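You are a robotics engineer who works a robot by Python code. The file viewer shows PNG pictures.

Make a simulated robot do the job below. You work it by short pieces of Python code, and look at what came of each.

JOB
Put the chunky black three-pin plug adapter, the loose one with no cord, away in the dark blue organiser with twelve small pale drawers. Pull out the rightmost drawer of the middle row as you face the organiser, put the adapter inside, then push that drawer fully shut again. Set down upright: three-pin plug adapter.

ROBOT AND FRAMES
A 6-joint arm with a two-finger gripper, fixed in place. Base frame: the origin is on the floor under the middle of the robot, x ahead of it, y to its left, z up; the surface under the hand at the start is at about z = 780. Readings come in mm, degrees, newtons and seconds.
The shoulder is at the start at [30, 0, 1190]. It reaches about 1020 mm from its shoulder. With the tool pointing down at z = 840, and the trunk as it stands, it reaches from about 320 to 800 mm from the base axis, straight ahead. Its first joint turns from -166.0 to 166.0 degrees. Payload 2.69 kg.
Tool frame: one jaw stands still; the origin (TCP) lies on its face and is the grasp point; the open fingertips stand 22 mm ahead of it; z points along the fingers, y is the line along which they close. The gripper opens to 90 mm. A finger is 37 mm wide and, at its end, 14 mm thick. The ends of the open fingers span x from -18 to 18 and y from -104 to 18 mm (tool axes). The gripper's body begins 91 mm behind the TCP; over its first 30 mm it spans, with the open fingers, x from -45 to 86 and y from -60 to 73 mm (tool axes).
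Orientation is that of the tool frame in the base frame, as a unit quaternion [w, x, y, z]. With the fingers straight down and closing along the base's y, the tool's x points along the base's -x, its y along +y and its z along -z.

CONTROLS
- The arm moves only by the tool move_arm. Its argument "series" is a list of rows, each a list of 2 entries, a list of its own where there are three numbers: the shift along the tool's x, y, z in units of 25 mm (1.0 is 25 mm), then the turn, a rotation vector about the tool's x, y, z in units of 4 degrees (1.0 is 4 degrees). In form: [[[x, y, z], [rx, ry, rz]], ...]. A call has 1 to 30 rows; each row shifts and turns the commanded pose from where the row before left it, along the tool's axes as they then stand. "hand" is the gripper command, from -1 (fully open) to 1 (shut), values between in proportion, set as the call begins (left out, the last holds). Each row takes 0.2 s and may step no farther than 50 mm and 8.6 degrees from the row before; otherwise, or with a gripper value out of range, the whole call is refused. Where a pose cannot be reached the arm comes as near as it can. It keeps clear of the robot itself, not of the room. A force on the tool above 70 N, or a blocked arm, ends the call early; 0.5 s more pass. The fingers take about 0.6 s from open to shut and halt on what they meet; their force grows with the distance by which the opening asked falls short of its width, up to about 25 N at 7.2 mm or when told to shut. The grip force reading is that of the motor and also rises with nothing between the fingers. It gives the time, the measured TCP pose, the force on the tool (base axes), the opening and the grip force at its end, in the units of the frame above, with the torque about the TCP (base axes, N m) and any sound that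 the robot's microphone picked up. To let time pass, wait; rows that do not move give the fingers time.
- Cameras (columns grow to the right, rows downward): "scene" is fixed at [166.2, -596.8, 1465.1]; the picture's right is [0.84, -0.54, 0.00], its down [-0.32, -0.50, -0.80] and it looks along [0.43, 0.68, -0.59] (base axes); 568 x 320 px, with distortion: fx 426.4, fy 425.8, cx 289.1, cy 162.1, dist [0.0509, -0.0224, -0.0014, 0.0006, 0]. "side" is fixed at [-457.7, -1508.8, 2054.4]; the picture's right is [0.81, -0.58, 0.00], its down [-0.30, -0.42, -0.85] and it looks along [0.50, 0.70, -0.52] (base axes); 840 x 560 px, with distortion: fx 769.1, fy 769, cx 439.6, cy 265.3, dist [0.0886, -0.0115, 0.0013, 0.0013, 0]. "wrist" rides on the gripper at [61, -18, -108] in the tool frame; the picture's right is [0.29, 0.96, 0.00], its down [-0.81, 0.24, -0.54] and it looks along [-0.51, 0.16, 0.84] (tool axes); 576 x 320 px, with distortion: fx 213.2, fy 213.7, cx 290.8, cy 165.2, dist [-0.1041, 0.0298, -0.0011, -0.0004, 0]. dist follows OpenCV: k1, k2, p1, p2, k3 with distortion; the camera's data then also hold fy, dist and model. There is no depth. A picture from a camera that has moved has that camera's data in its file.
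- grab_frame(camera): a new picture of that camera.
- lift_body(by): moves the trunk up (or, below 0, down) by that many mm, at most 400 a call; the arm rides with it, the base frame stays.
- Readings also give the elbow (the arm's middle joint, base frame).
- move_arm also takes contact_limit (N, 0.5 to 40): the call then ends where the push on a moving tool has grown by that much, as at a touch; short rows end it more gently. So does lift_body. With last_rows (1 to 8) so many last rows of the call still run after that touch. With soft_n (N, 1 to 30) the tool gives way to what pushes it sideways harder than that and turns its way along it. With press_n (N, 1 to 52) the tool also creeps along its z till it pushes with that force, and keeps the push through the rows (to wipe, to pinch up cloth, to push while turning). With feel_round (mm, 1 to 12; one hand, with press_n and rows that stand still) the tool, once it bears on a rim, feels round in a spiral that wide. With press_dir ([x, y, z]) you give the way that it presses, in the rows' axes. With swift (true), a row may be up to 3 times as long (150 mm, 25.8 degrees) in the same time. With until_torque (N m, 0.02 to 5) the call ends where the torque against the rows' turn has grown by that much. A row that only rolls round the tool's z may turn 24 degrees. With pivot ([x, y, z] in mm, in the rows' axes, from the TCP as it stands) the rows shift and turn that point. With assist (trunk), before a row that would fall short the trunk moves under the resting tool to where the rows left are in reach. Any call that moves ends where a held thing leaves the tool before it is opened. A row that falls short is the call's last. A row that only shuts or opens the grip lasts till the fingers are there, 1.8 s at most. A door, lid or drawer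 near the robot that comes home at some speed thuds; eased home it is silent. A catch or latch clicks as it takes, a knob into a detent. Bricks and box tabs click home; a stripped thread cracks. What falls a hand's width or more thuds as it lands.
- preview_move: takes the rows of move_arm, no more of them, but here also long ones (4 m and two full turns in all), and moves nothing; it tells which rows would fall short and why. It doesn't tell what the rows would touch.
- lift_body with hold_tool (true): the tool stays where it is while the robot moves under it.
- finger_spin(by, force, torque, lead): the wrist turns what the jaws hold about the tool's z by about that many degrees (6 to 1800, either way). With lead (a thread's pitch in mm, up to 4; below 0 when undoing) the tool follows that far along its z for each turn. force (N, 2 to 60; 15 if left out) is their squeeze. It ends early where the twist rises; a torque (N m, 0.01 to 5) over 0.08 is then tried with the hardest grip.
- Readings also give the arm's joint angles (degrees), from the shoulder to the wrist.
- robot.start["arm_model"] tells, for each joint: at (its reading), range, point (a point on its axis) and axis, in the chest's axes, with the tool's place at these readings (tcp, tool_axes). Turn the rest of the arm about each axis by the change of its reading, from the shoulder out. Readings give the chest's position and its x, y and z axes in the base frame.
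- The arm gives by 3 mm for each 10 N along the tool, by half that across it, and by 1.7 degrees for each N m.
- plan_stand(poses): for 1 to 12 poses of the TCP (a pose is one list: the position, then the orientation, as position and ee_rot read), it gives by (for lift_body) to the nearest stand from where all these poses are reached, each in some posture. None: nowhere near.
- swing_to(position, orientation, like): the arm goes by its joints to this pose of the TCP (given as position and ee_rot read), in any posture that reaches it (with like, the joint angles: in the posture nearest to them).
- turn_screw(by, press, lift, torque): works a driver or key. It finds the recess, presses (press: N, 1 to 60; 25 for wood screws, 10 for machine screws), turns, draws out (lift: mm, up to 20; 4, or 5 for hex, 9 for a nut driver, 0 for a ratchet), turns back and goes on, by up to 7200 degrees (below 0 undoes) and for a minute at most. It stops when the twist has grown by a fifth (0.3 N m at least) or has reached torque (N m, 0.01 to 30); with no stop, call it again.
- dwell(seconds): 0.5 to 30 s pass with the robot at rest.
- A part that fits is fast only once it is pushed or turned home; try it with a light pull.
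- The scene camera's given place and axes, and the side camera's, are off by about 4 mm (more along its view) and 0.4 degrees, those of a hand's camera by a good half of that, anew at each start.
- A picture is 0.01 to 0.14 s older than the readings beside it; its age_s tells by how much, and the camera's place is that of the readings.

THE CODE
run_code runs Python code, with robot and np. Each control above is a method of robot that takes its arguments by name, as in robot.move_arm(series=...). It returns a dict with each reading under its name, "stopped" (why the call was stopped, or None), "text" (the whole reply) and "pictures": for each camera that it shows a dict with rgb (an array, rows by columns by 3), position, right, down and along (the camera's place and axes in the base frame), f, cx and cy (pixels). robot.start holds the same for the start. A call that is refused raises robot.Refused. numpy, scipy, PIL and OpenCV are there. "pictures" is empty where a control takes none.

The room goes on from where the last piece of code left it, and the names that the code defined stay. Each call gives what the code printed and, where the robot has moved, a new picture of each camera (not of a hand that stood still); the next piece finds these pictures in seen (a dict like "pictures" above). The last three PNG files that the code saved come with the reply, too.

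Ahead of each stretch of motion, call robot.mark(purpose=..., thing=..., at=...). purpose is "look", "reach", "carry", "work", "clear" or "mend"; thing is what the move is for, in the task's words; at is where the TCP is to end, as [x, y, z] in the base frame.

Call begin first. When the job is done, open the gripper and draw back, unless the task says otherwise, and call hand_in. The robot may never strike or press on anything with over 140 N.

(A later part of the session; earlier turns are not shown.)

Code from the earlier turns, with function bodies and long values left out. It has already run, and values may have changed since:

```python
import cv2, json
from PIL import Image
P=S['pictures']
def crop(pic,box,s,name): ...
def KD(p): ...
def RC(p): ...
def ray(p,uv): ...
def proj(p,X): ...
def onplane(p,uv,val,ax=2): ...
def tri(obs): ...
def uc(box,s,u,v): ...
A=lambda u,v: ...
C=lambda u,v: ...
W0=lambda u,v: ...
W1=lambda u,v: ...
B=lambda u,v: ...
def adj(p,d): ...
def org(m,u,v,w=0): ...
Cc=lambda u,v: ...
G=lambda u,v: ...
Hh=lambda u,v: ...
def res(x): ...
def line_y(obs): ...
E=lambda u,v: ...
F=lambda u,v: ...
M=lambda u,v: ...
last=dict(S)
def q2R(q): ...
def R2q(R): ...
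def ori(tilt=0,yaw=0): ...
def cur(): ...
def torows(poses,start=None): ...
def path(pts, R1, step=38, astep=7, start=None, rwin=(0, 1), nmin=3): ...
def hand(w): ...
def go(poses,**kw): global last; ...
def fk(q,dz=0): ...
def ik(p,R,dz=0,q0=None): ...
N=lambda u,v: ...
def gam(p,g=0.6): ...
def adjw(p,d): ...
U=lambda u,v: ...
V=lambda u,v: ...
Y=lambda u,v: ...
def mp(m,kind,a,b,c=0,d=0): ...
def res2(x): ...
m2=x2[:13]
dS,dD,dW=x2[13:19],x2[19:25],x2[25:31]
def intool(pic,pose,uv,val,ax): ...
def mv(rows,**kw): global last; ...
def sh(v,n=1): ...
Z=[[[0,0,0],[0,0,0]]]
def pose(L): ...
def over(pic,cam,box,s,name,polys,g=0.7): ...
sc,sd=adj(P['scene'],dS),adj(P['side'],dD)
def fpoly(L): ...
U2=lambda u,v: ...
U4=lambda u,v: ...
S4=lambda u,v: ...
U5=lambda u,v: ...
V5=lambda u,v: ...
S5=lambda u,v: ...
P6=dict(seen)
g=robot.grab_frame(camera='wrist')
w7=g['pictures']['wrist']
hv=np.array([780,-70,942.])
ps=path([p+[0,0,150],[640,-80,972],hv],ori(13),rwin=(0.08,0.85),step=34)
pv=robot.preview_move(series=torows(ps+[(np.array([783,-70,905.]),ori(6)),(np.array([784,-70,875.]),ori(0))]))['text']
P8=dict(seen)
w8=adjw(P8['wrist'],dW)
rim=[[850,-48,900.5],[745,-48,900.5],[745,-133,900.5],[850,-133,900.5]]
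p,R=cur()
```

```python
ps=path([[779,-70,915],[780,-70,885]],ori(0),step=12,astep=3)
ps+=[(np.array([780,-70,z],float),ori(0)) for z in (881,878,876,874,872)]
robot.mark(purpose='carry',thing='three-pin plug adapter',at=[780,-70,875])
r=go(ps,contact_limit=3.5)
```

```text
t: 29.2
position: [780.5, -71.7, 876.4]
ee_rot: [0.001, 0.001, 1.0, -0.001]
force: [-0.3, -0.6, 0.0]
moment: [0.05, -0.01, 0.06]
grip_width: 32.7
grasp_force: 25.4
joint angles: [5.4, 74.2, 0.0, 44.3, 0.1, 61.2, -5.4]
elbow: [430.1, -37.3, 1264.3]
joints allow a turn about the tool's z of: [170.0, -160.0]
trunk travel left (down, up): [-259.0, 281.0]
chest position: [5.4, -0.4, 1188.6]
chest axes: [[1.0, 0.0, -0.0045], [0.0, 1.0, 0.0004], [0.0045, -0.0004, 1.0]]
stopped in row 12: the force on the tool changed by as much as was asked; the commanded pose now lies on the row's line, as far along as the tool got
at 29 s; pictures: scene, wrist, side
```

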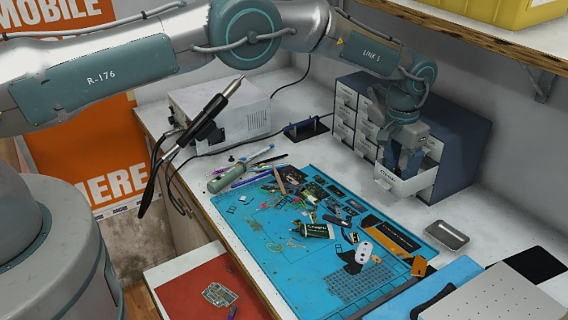

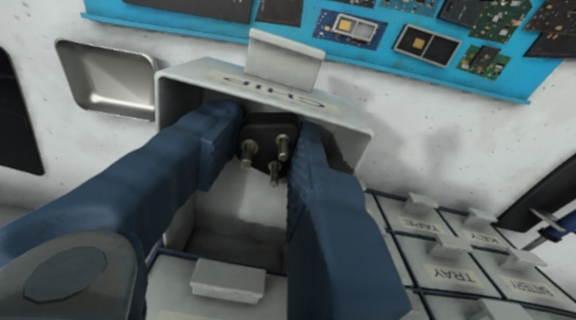

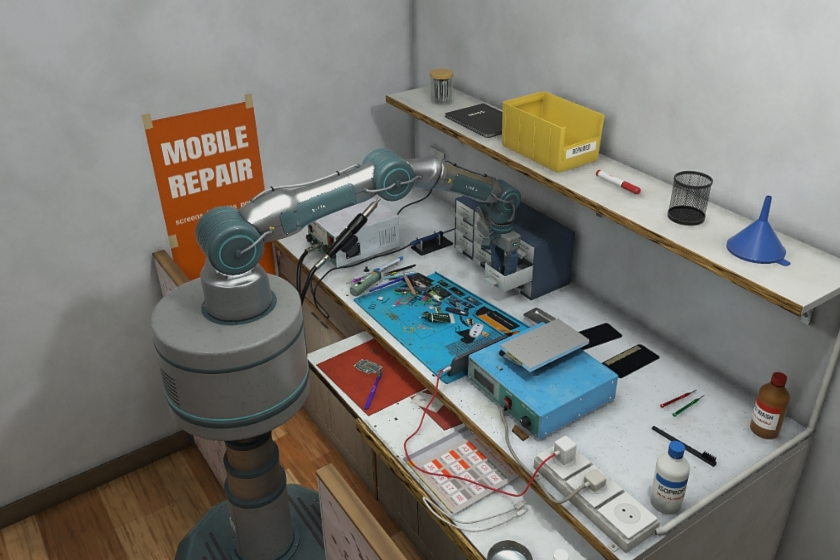

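```python
P9=dict(seen); L9=dict(last)
robot.mark(purpose='clear',thing='three-pin plug adapter',at=[775,-70,941])
r=mv(Z*2+sh([0,1.5,0]),hand=hand(38.5))
if r['grip_width']>35.5 and np.linalg.norm(r['force'])<6:
    p,R=cur()
    r=go(path([[779,p[1],915],[775,p[1],941]],ori(13),step=14,astep=4,rwin=(0.1,1)))
```

```text
t: 30.5
position: [780.6, -70.3, 876.2]
ee_rot: [0.001, 0.001, 1.0, -0.001]
force: [-0.2, -0.6, -0.8]
moment: [-0.05, 0.02, 0.02]
grip_width: 38.7
grasp_force: 0.1
joint angles: [5.3, 74.2, 0.0, 44.3, 0.1, 61.2, -5.3]
elbow: [428.3, -35.3, 1262.2]
joints allow a turn about the tool's z of: [170.0, -160.0]
trunk travel left (down, up): [-259.0, 281.0]
chest position: [5.3, -0.4, 1188.6]
chest axes: [[1.0, 0.0, -0.0045], [0.0, 1.0, 0.0004], [0.0045, -0.0004, 1.0]]
t: 32.2
position: [775.8, -70.5, 941.4]
ee_rot: [0.113, 0.001, 0.994, 0.004]
force: [-0.1, 0.3, 0.5]
moment: [-0.03, -0.01, 0.02]
grip_width: 38.7
grasp_force: 0.0
joint angles: [5.9, 58.5, 0.0, 68.0, 2.6, 40.6, -7.6]
elbow: [395.2, -38.3, 1369.3]
joints allow a turn about the tool's z of: [180.0, -160.0]
trunk travel left (down, up): [-259.0, 281.0]
chest position: [4.9, -0.3, 1188.6]
chest axes: [[1.0, 0.0, -0.0041], [0.0, 1.0, 0.0004], [0.0041, -0.0004, 1.0]]
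at 32 s; pictures: scene, wrist, side
```

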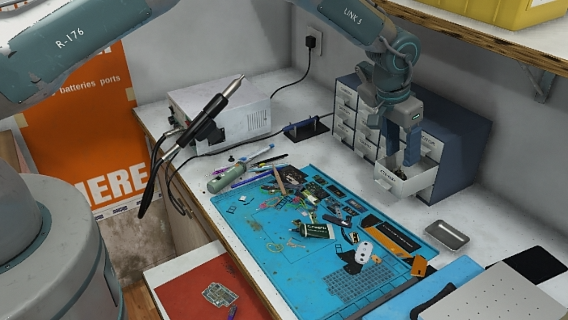

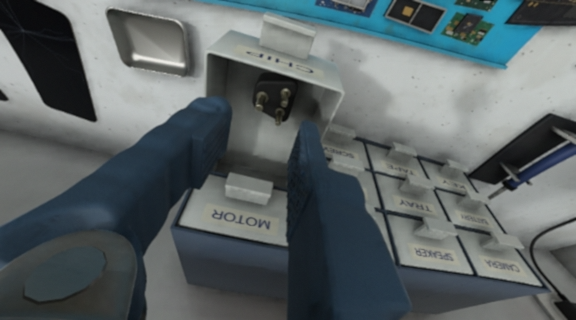

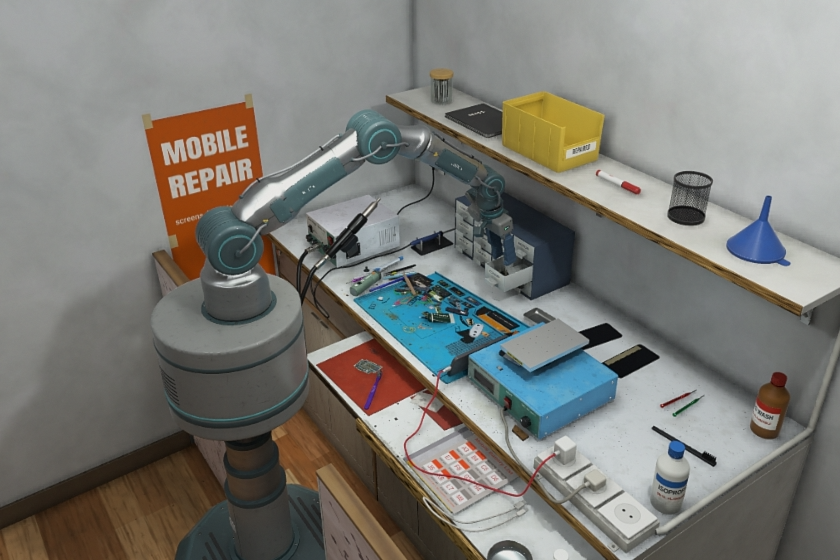

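```python
P10=dict(seen); L10=dict(last)
Rp=ori(20)
ps=path([[705,-80,948],[682,-84,930],[690,-84,879]],Rp,step=22)
for pp,RR in ps: print((pp+RR.apply([-18.5,0,24])).round(),(pp+RR.apply([18.5,0,24])).round(),ik(pp,RR)[0][[4,5]])
pv=robot.preview_move(series=torows(ps+[(np.array([x,-84,879.]),Rp) for x in (730,770,812)]))['text']; print(pv)
if pv.startswith('every'):
    robot.mark(purpose='reach',thing='rightmost drawer of the middle row',at=[690,-84,879])
    r=go(ps,hand=1)
```

```text
[792. -71. 923.] [756. -71. 914.] [ 2.9 39.3]
[780. -73. 924.] [744. -73. 915.] [ 3.3 36.4]
[764. -75. 924.] [728. -75. 914.] [ 3.9 32.5]
[745. -78. 922.] [709. -78. 911.] [ 4.8 28. ]
[727. -81. 913.] [692. -81. 903.] [ 6.3 23.2]
[716. -83. 898.] [681. -83. 887.] [ 8.2 18.9]
[714. -84. 882.] [679. -84. 870.] [10.2 15.8]
[715. -84. 870.] [680. -84. 857.] [11.9 13.8]
[716. -84. 863.] [681. -84. 850.] [12.9 12.8]
every row is in reach
t: 34.7
position: [689.8, -84.0, 879.8]
ee_rot: [0.174, -0.001, 0.985, -0.003]
force: [-0.3, -0.5, 0.7]
moment: [0.02, 0.02, -0.03]
grip_width: 0.1
grasp_force: 19.4
joint angles: [8.1, 53.1, 0.0, 94.9, 11.5, 12.2, -19.1]
elbow: [373.9, -48.3, 1401.5]
joints allow a turn about the tool's z of: [190.0, -150.0]
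trunk travel left (down, up): [-259.0, 281.0]
chest position: [5.2, -0.3, 1188.7]
chest axes: [[1.0, 0.0, -0.0037], [0.0, 1.0, 0.0005], [0.0037, -0.0005, 1.0]]
at 35 s; pictures: scene, wrist, side
```

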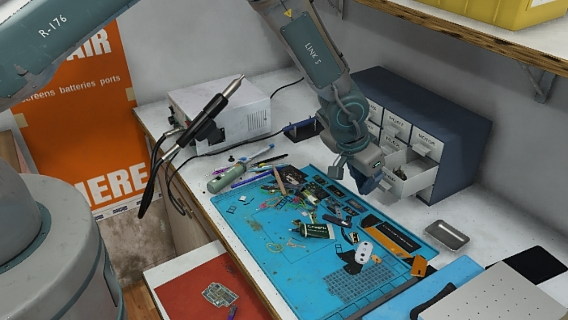

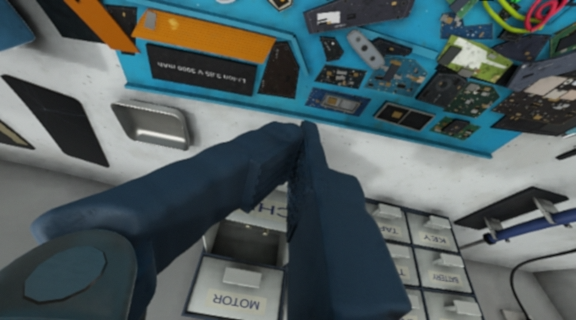

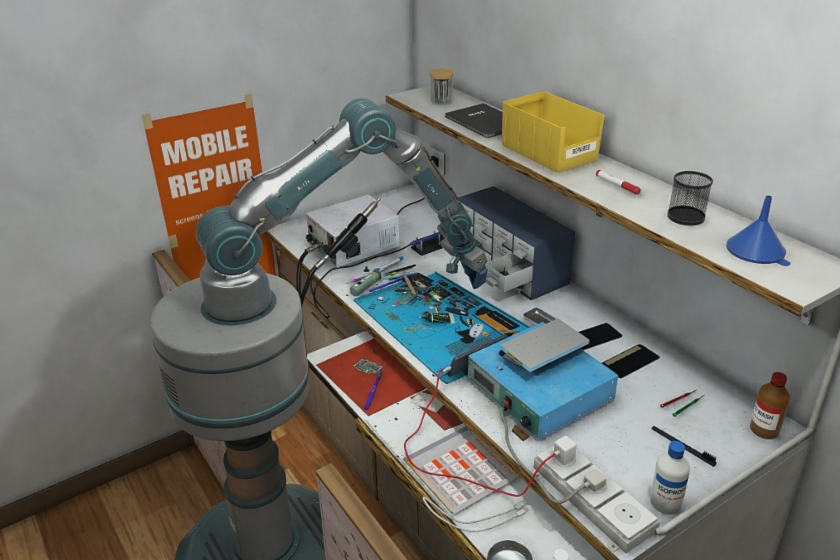

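```python
robot.mark(purpose='work',thing='rightmost drawer of the middle row',at=[806,-84,879])
r=mv(sh([10,0,-1],2)+sh([95,0,0],19)+sh([18,0,0],9),contact_limit=7)
```

```text
t: 41.3
position: [808.9, -81.3, 877.3]
ee_rot: [0.172, -0.002, 0.985, -0.003]
force: [1.0, -0.4, 0.6]
moment: [-0.01, 0.01, -0.02]
grip_width: 0.1
grasp_force: 19.1
joint angles: [6.7, 66.2, 0.0, 64.3, 3.9, 29.5, -9.9]
elbow: [415.4, -44.5, 1318.9]
joints allow a turn about the tool's z of: [180.0, -160.0]
trunk travel left (down, up): [-259.0, 281.0]
chest position: [4.6, -0.3, 1189.1]
chest axes: [[1.0, 0.0, -0.0044], [0.0, 1.0, 0.0004], [0.0044, -0.0004, 1.0]]
heard: thud
stopped in row 30: the force on the tool changed by as much as was asked; the commanded pose now lies on the row's line, as far along as the tool got
at 41 s; pictures: scene, wrist, side
```

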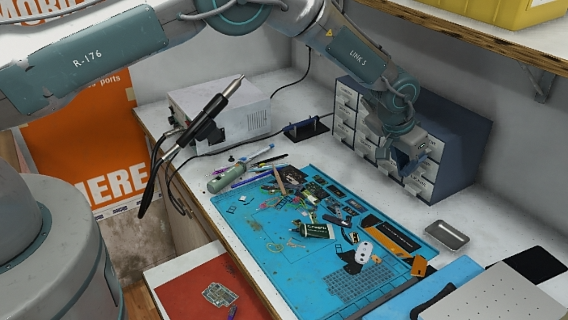

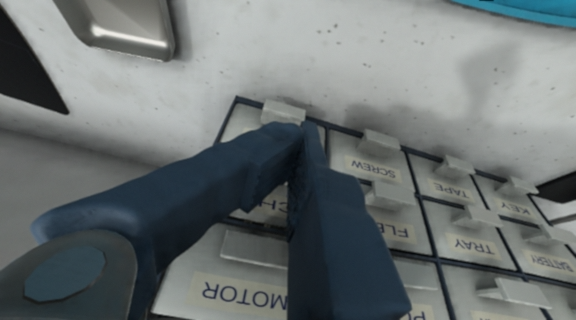

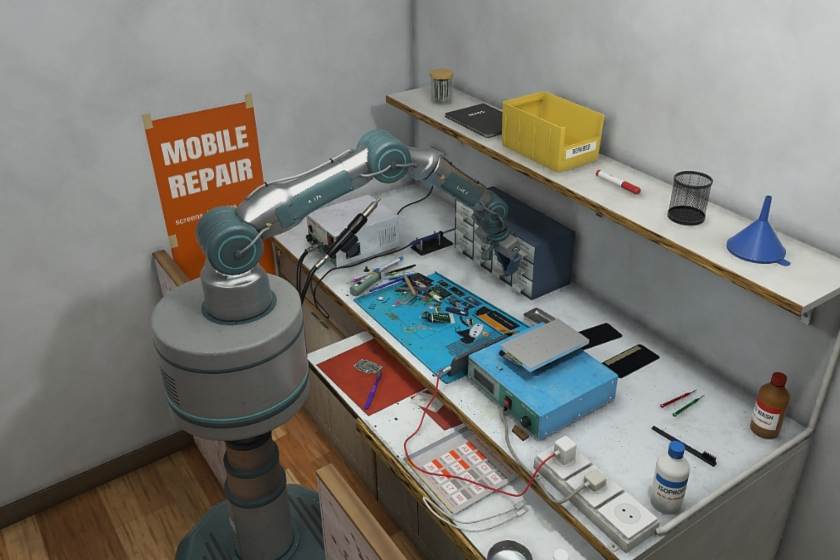

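```python
P11=dict(seen); L11=dict(last)
def pair(a,b,box,s,name):
    ims=[Image.fromarray(gam(x,0.8)).crop(box) for x in (a,b)]; w,h=ims[0].size
    im=Image.new('RGB',(2*w*s,h*s))
    for i,k in enumerate(ims): im.paste(k.resize((w*s,h*s),Image.BICUBIC),(i*w*s,0))
    im.save(name)
pair(P['scene'],P11['scene'],(385,125,455,210),10,'a.png')
pair(P['side'],P11['side'],(495,235,550,305),12,'b.png')
crop(gam(P11['wrist'],0.7),(120,80,380,320),4,'c.png')
```

```text
at 41 s; pictures: a.png, b.png, c.png
```

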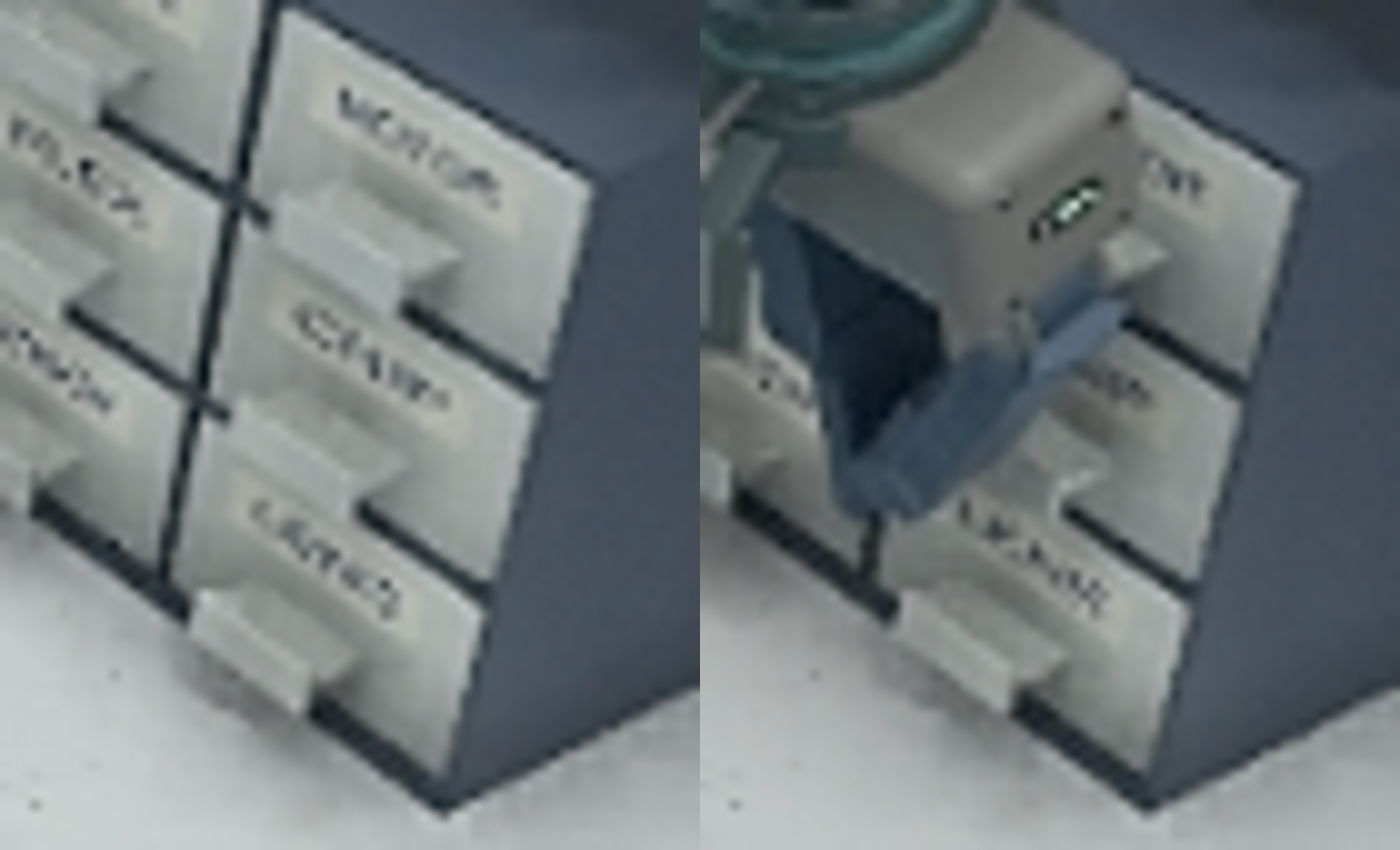

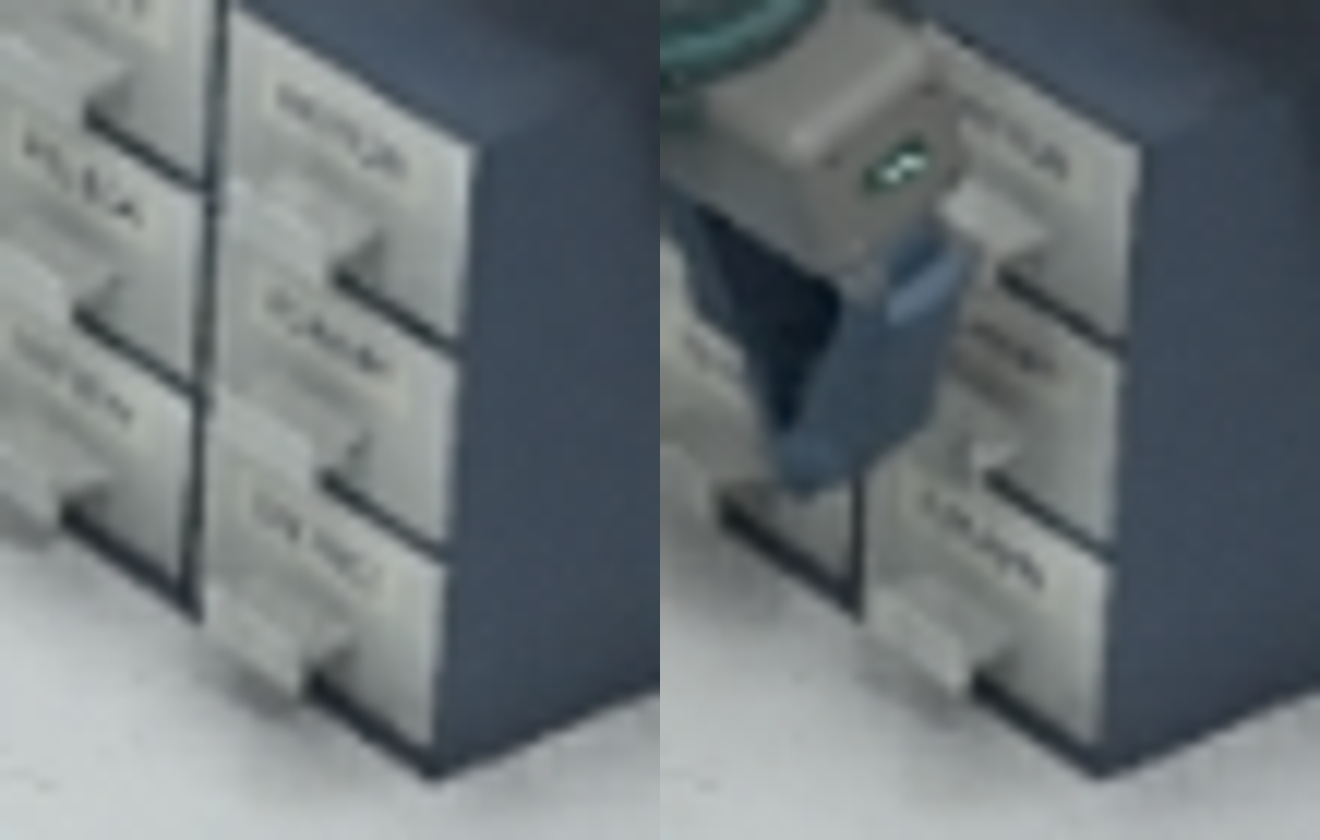

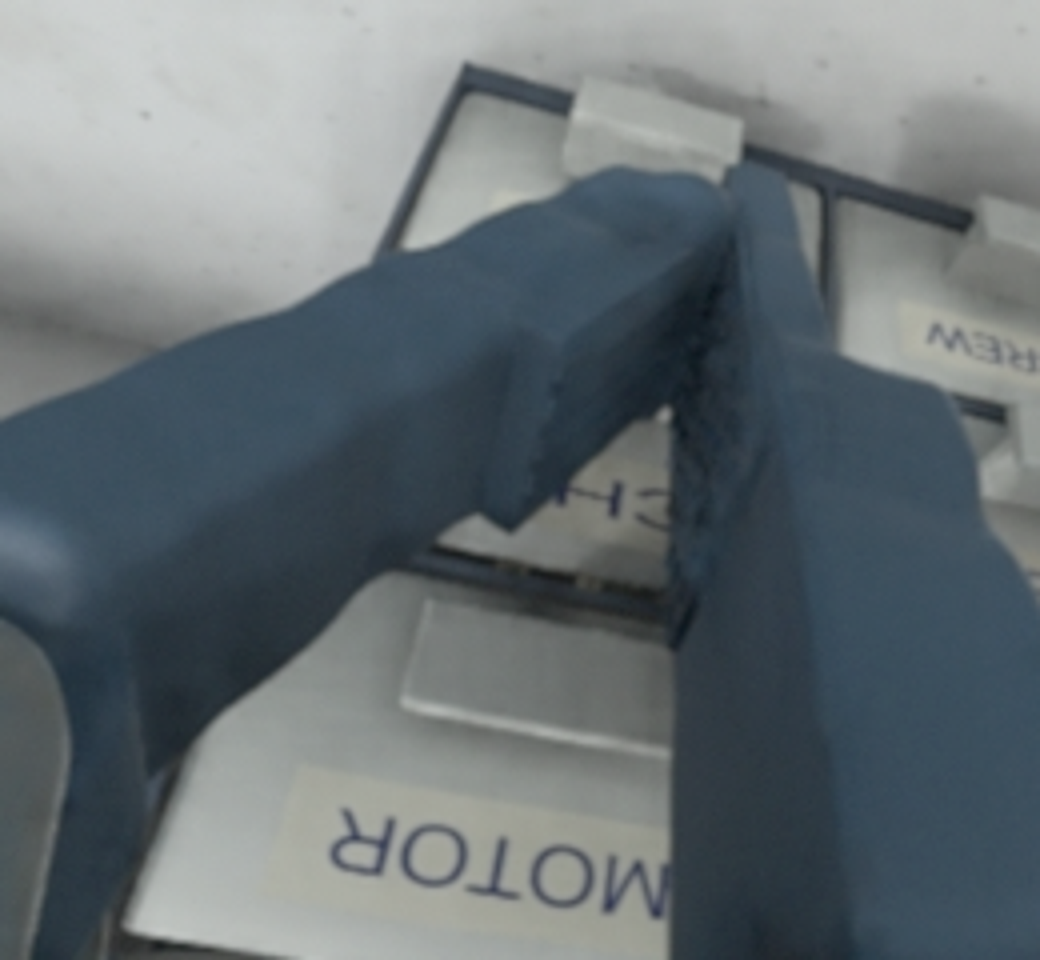

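```python
w10=adjw(P10['wrist'],dW); w11=adjw(P11['wrist'],dW)
for uv,z in [((258.5,106),890),((283.5,104),888.5),((278,122),888.5)]:
    X=onplane(w10,uv,z)+[107,0,0]; print(X.round(1),((proj(w11,X)[0]+.5-[120,80])*4).round())
p,R=cur()
end=np.array([680,-80,965.])
robot.mark(purpose='clear',thing='rightmost drawer of the middle row',at=end.tolist())
r=go(path([p+[-80,0,5],end],ori(15),step=30),hand=-1)
gs={c:robot.grab_frame(camera=c)['pictures'][c] for c in ('scene','wrist','side')}
pair(P['scene'],gs['scene'],(385,125,455,210),10,'a.png')
crop(gs['wrist'],(130,150,330,320),6,'b.png')
d=np.abs(cv2.GaussianBlur(gs['side']['rgb'].astype(float),(3,3),0)-cv2.GaussianBlur(P['side']['rgb'].astype(float),(3,3),0)).max(2)
Image.fromarray(np.clip(d*4,0,255).astype(np.uint8)).save('c.png')
```

```text
[887.1 -98.6 890. ] [508. 577.]
[880.6 -81.2 888.5] [598. 577.]
[897.2 -81.3 888.5] [583. 604.]
t: 43.3
position: [679.1, -82.0, 964.8]
ee_rot: [0.134, 0.001, 0.991, 0.0]
force: [-0.7, -0.6, 0.2]
moment: [0.03, -0.01, 0.0]
grip_width: 89.4
grasp_force: 0.0
joint angles: [8.0, 44.2, 0.0, 94.6, 5.1, 25.9, -12.2]
elbow: [336.1, -41.0, 1451.3]
joints allow a turn about the tool's z of: [180.0, -160.0]
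trunk travel left (down, up): [-259.0, 281.0]
chest position: [3.7, 0.5, 1189.4]
chest axes: [[1.0, 0.0, -0.0034], [0.0, 1.0, 0.0004], [0.0034, -0.0004, 1.0]]
at 43 s; pictures: scene, wrist, side, a.png, b.png, c.png
```

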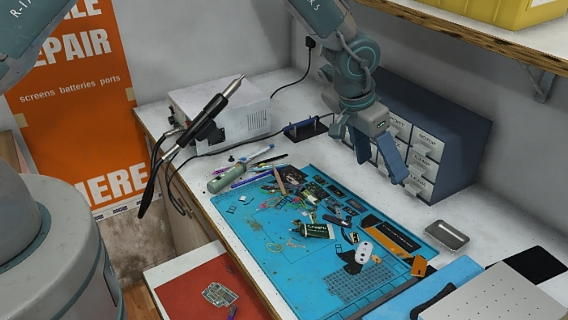

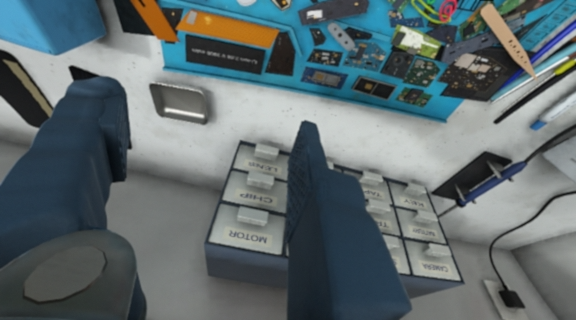

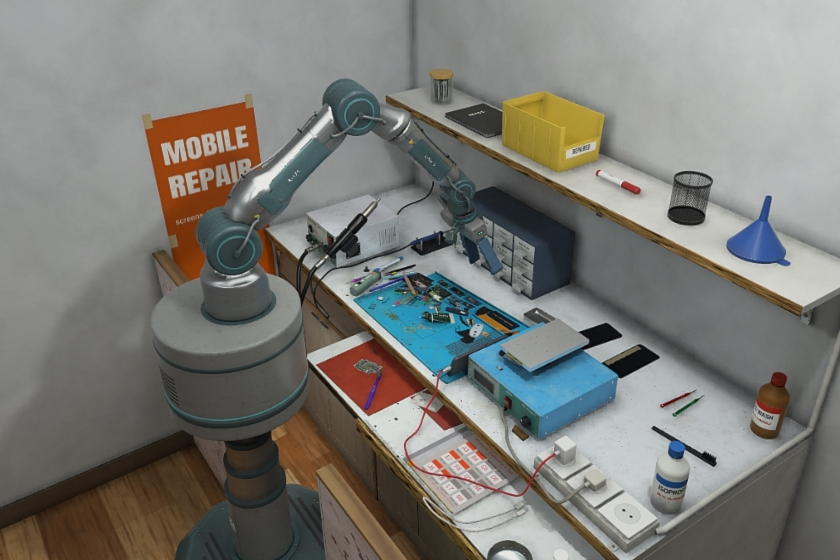

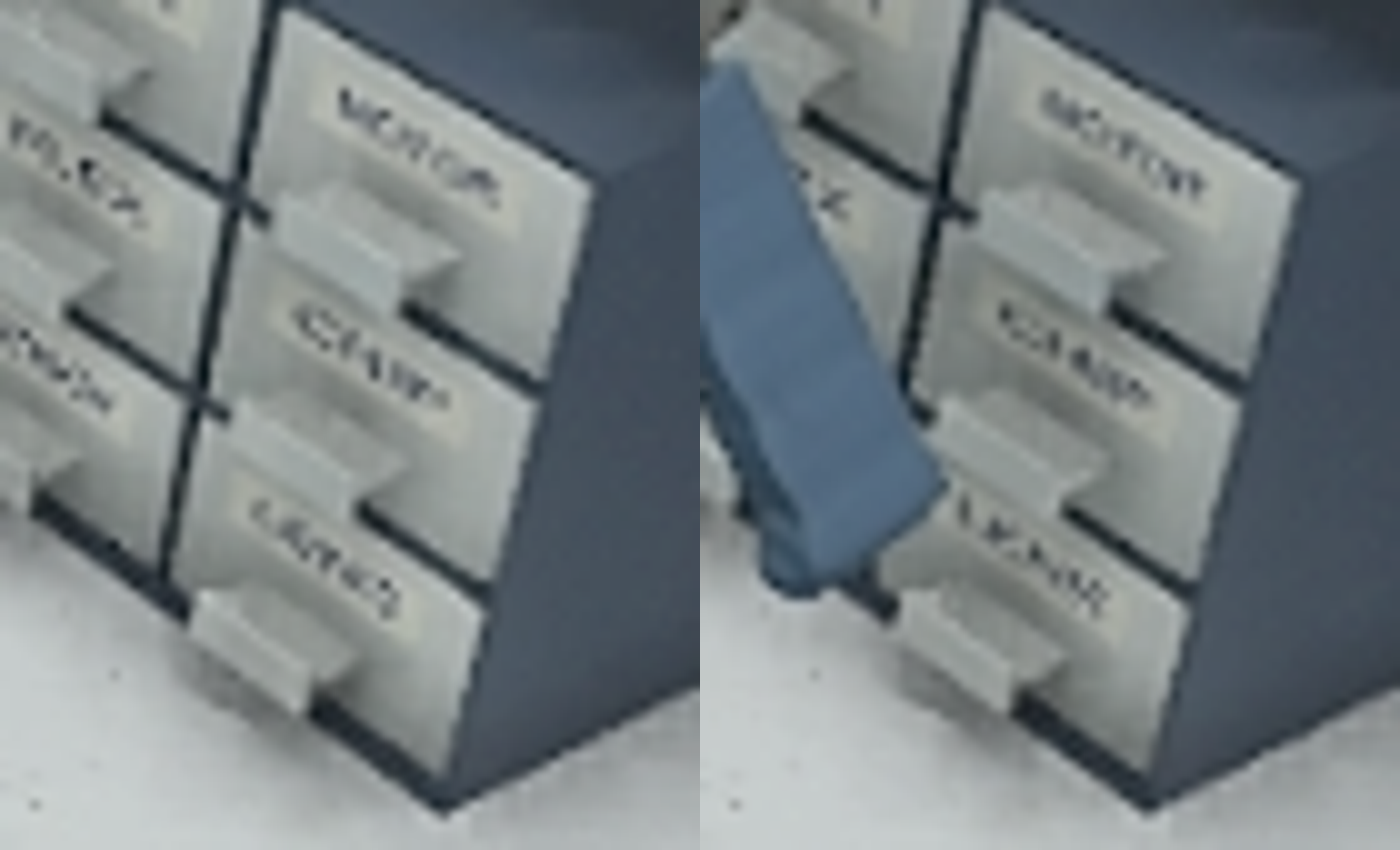

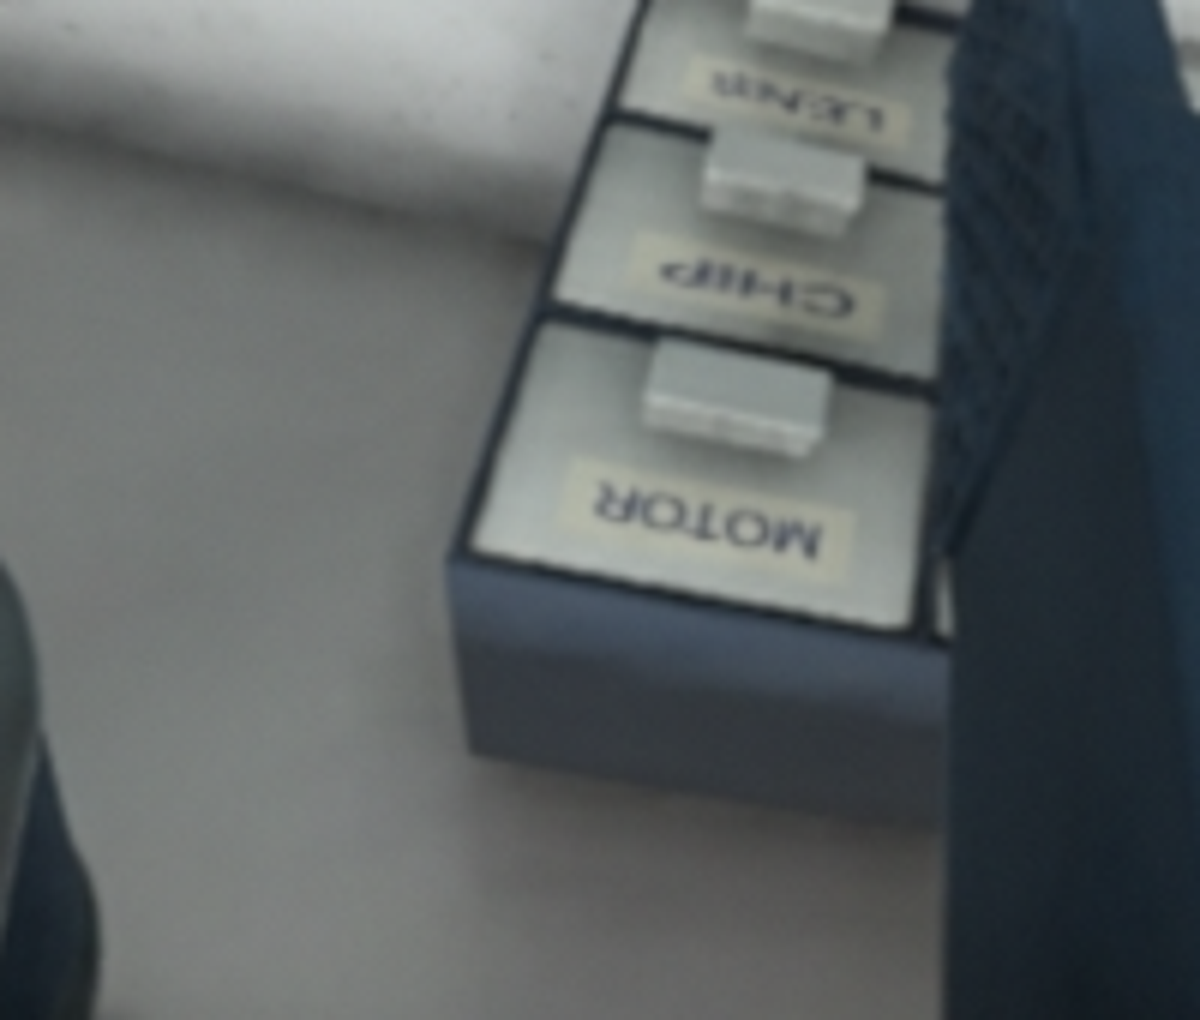

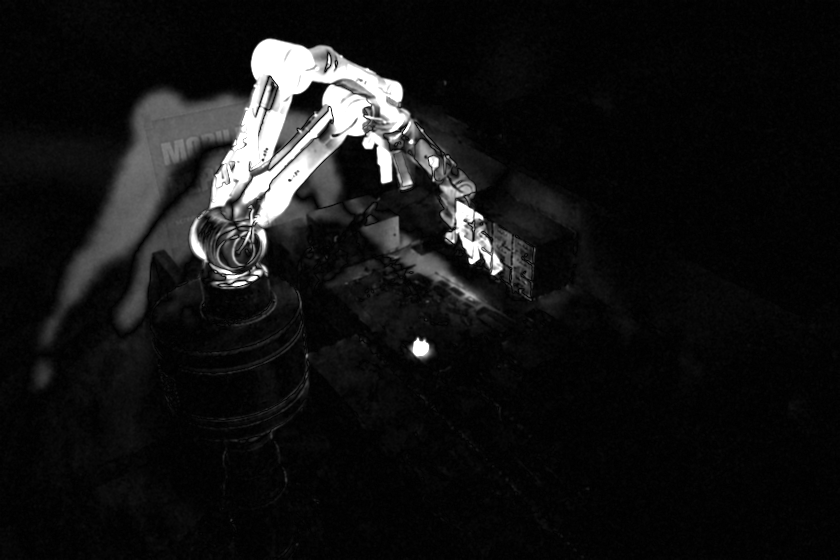

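Request:
hand_in()

```text
Handed in.
```

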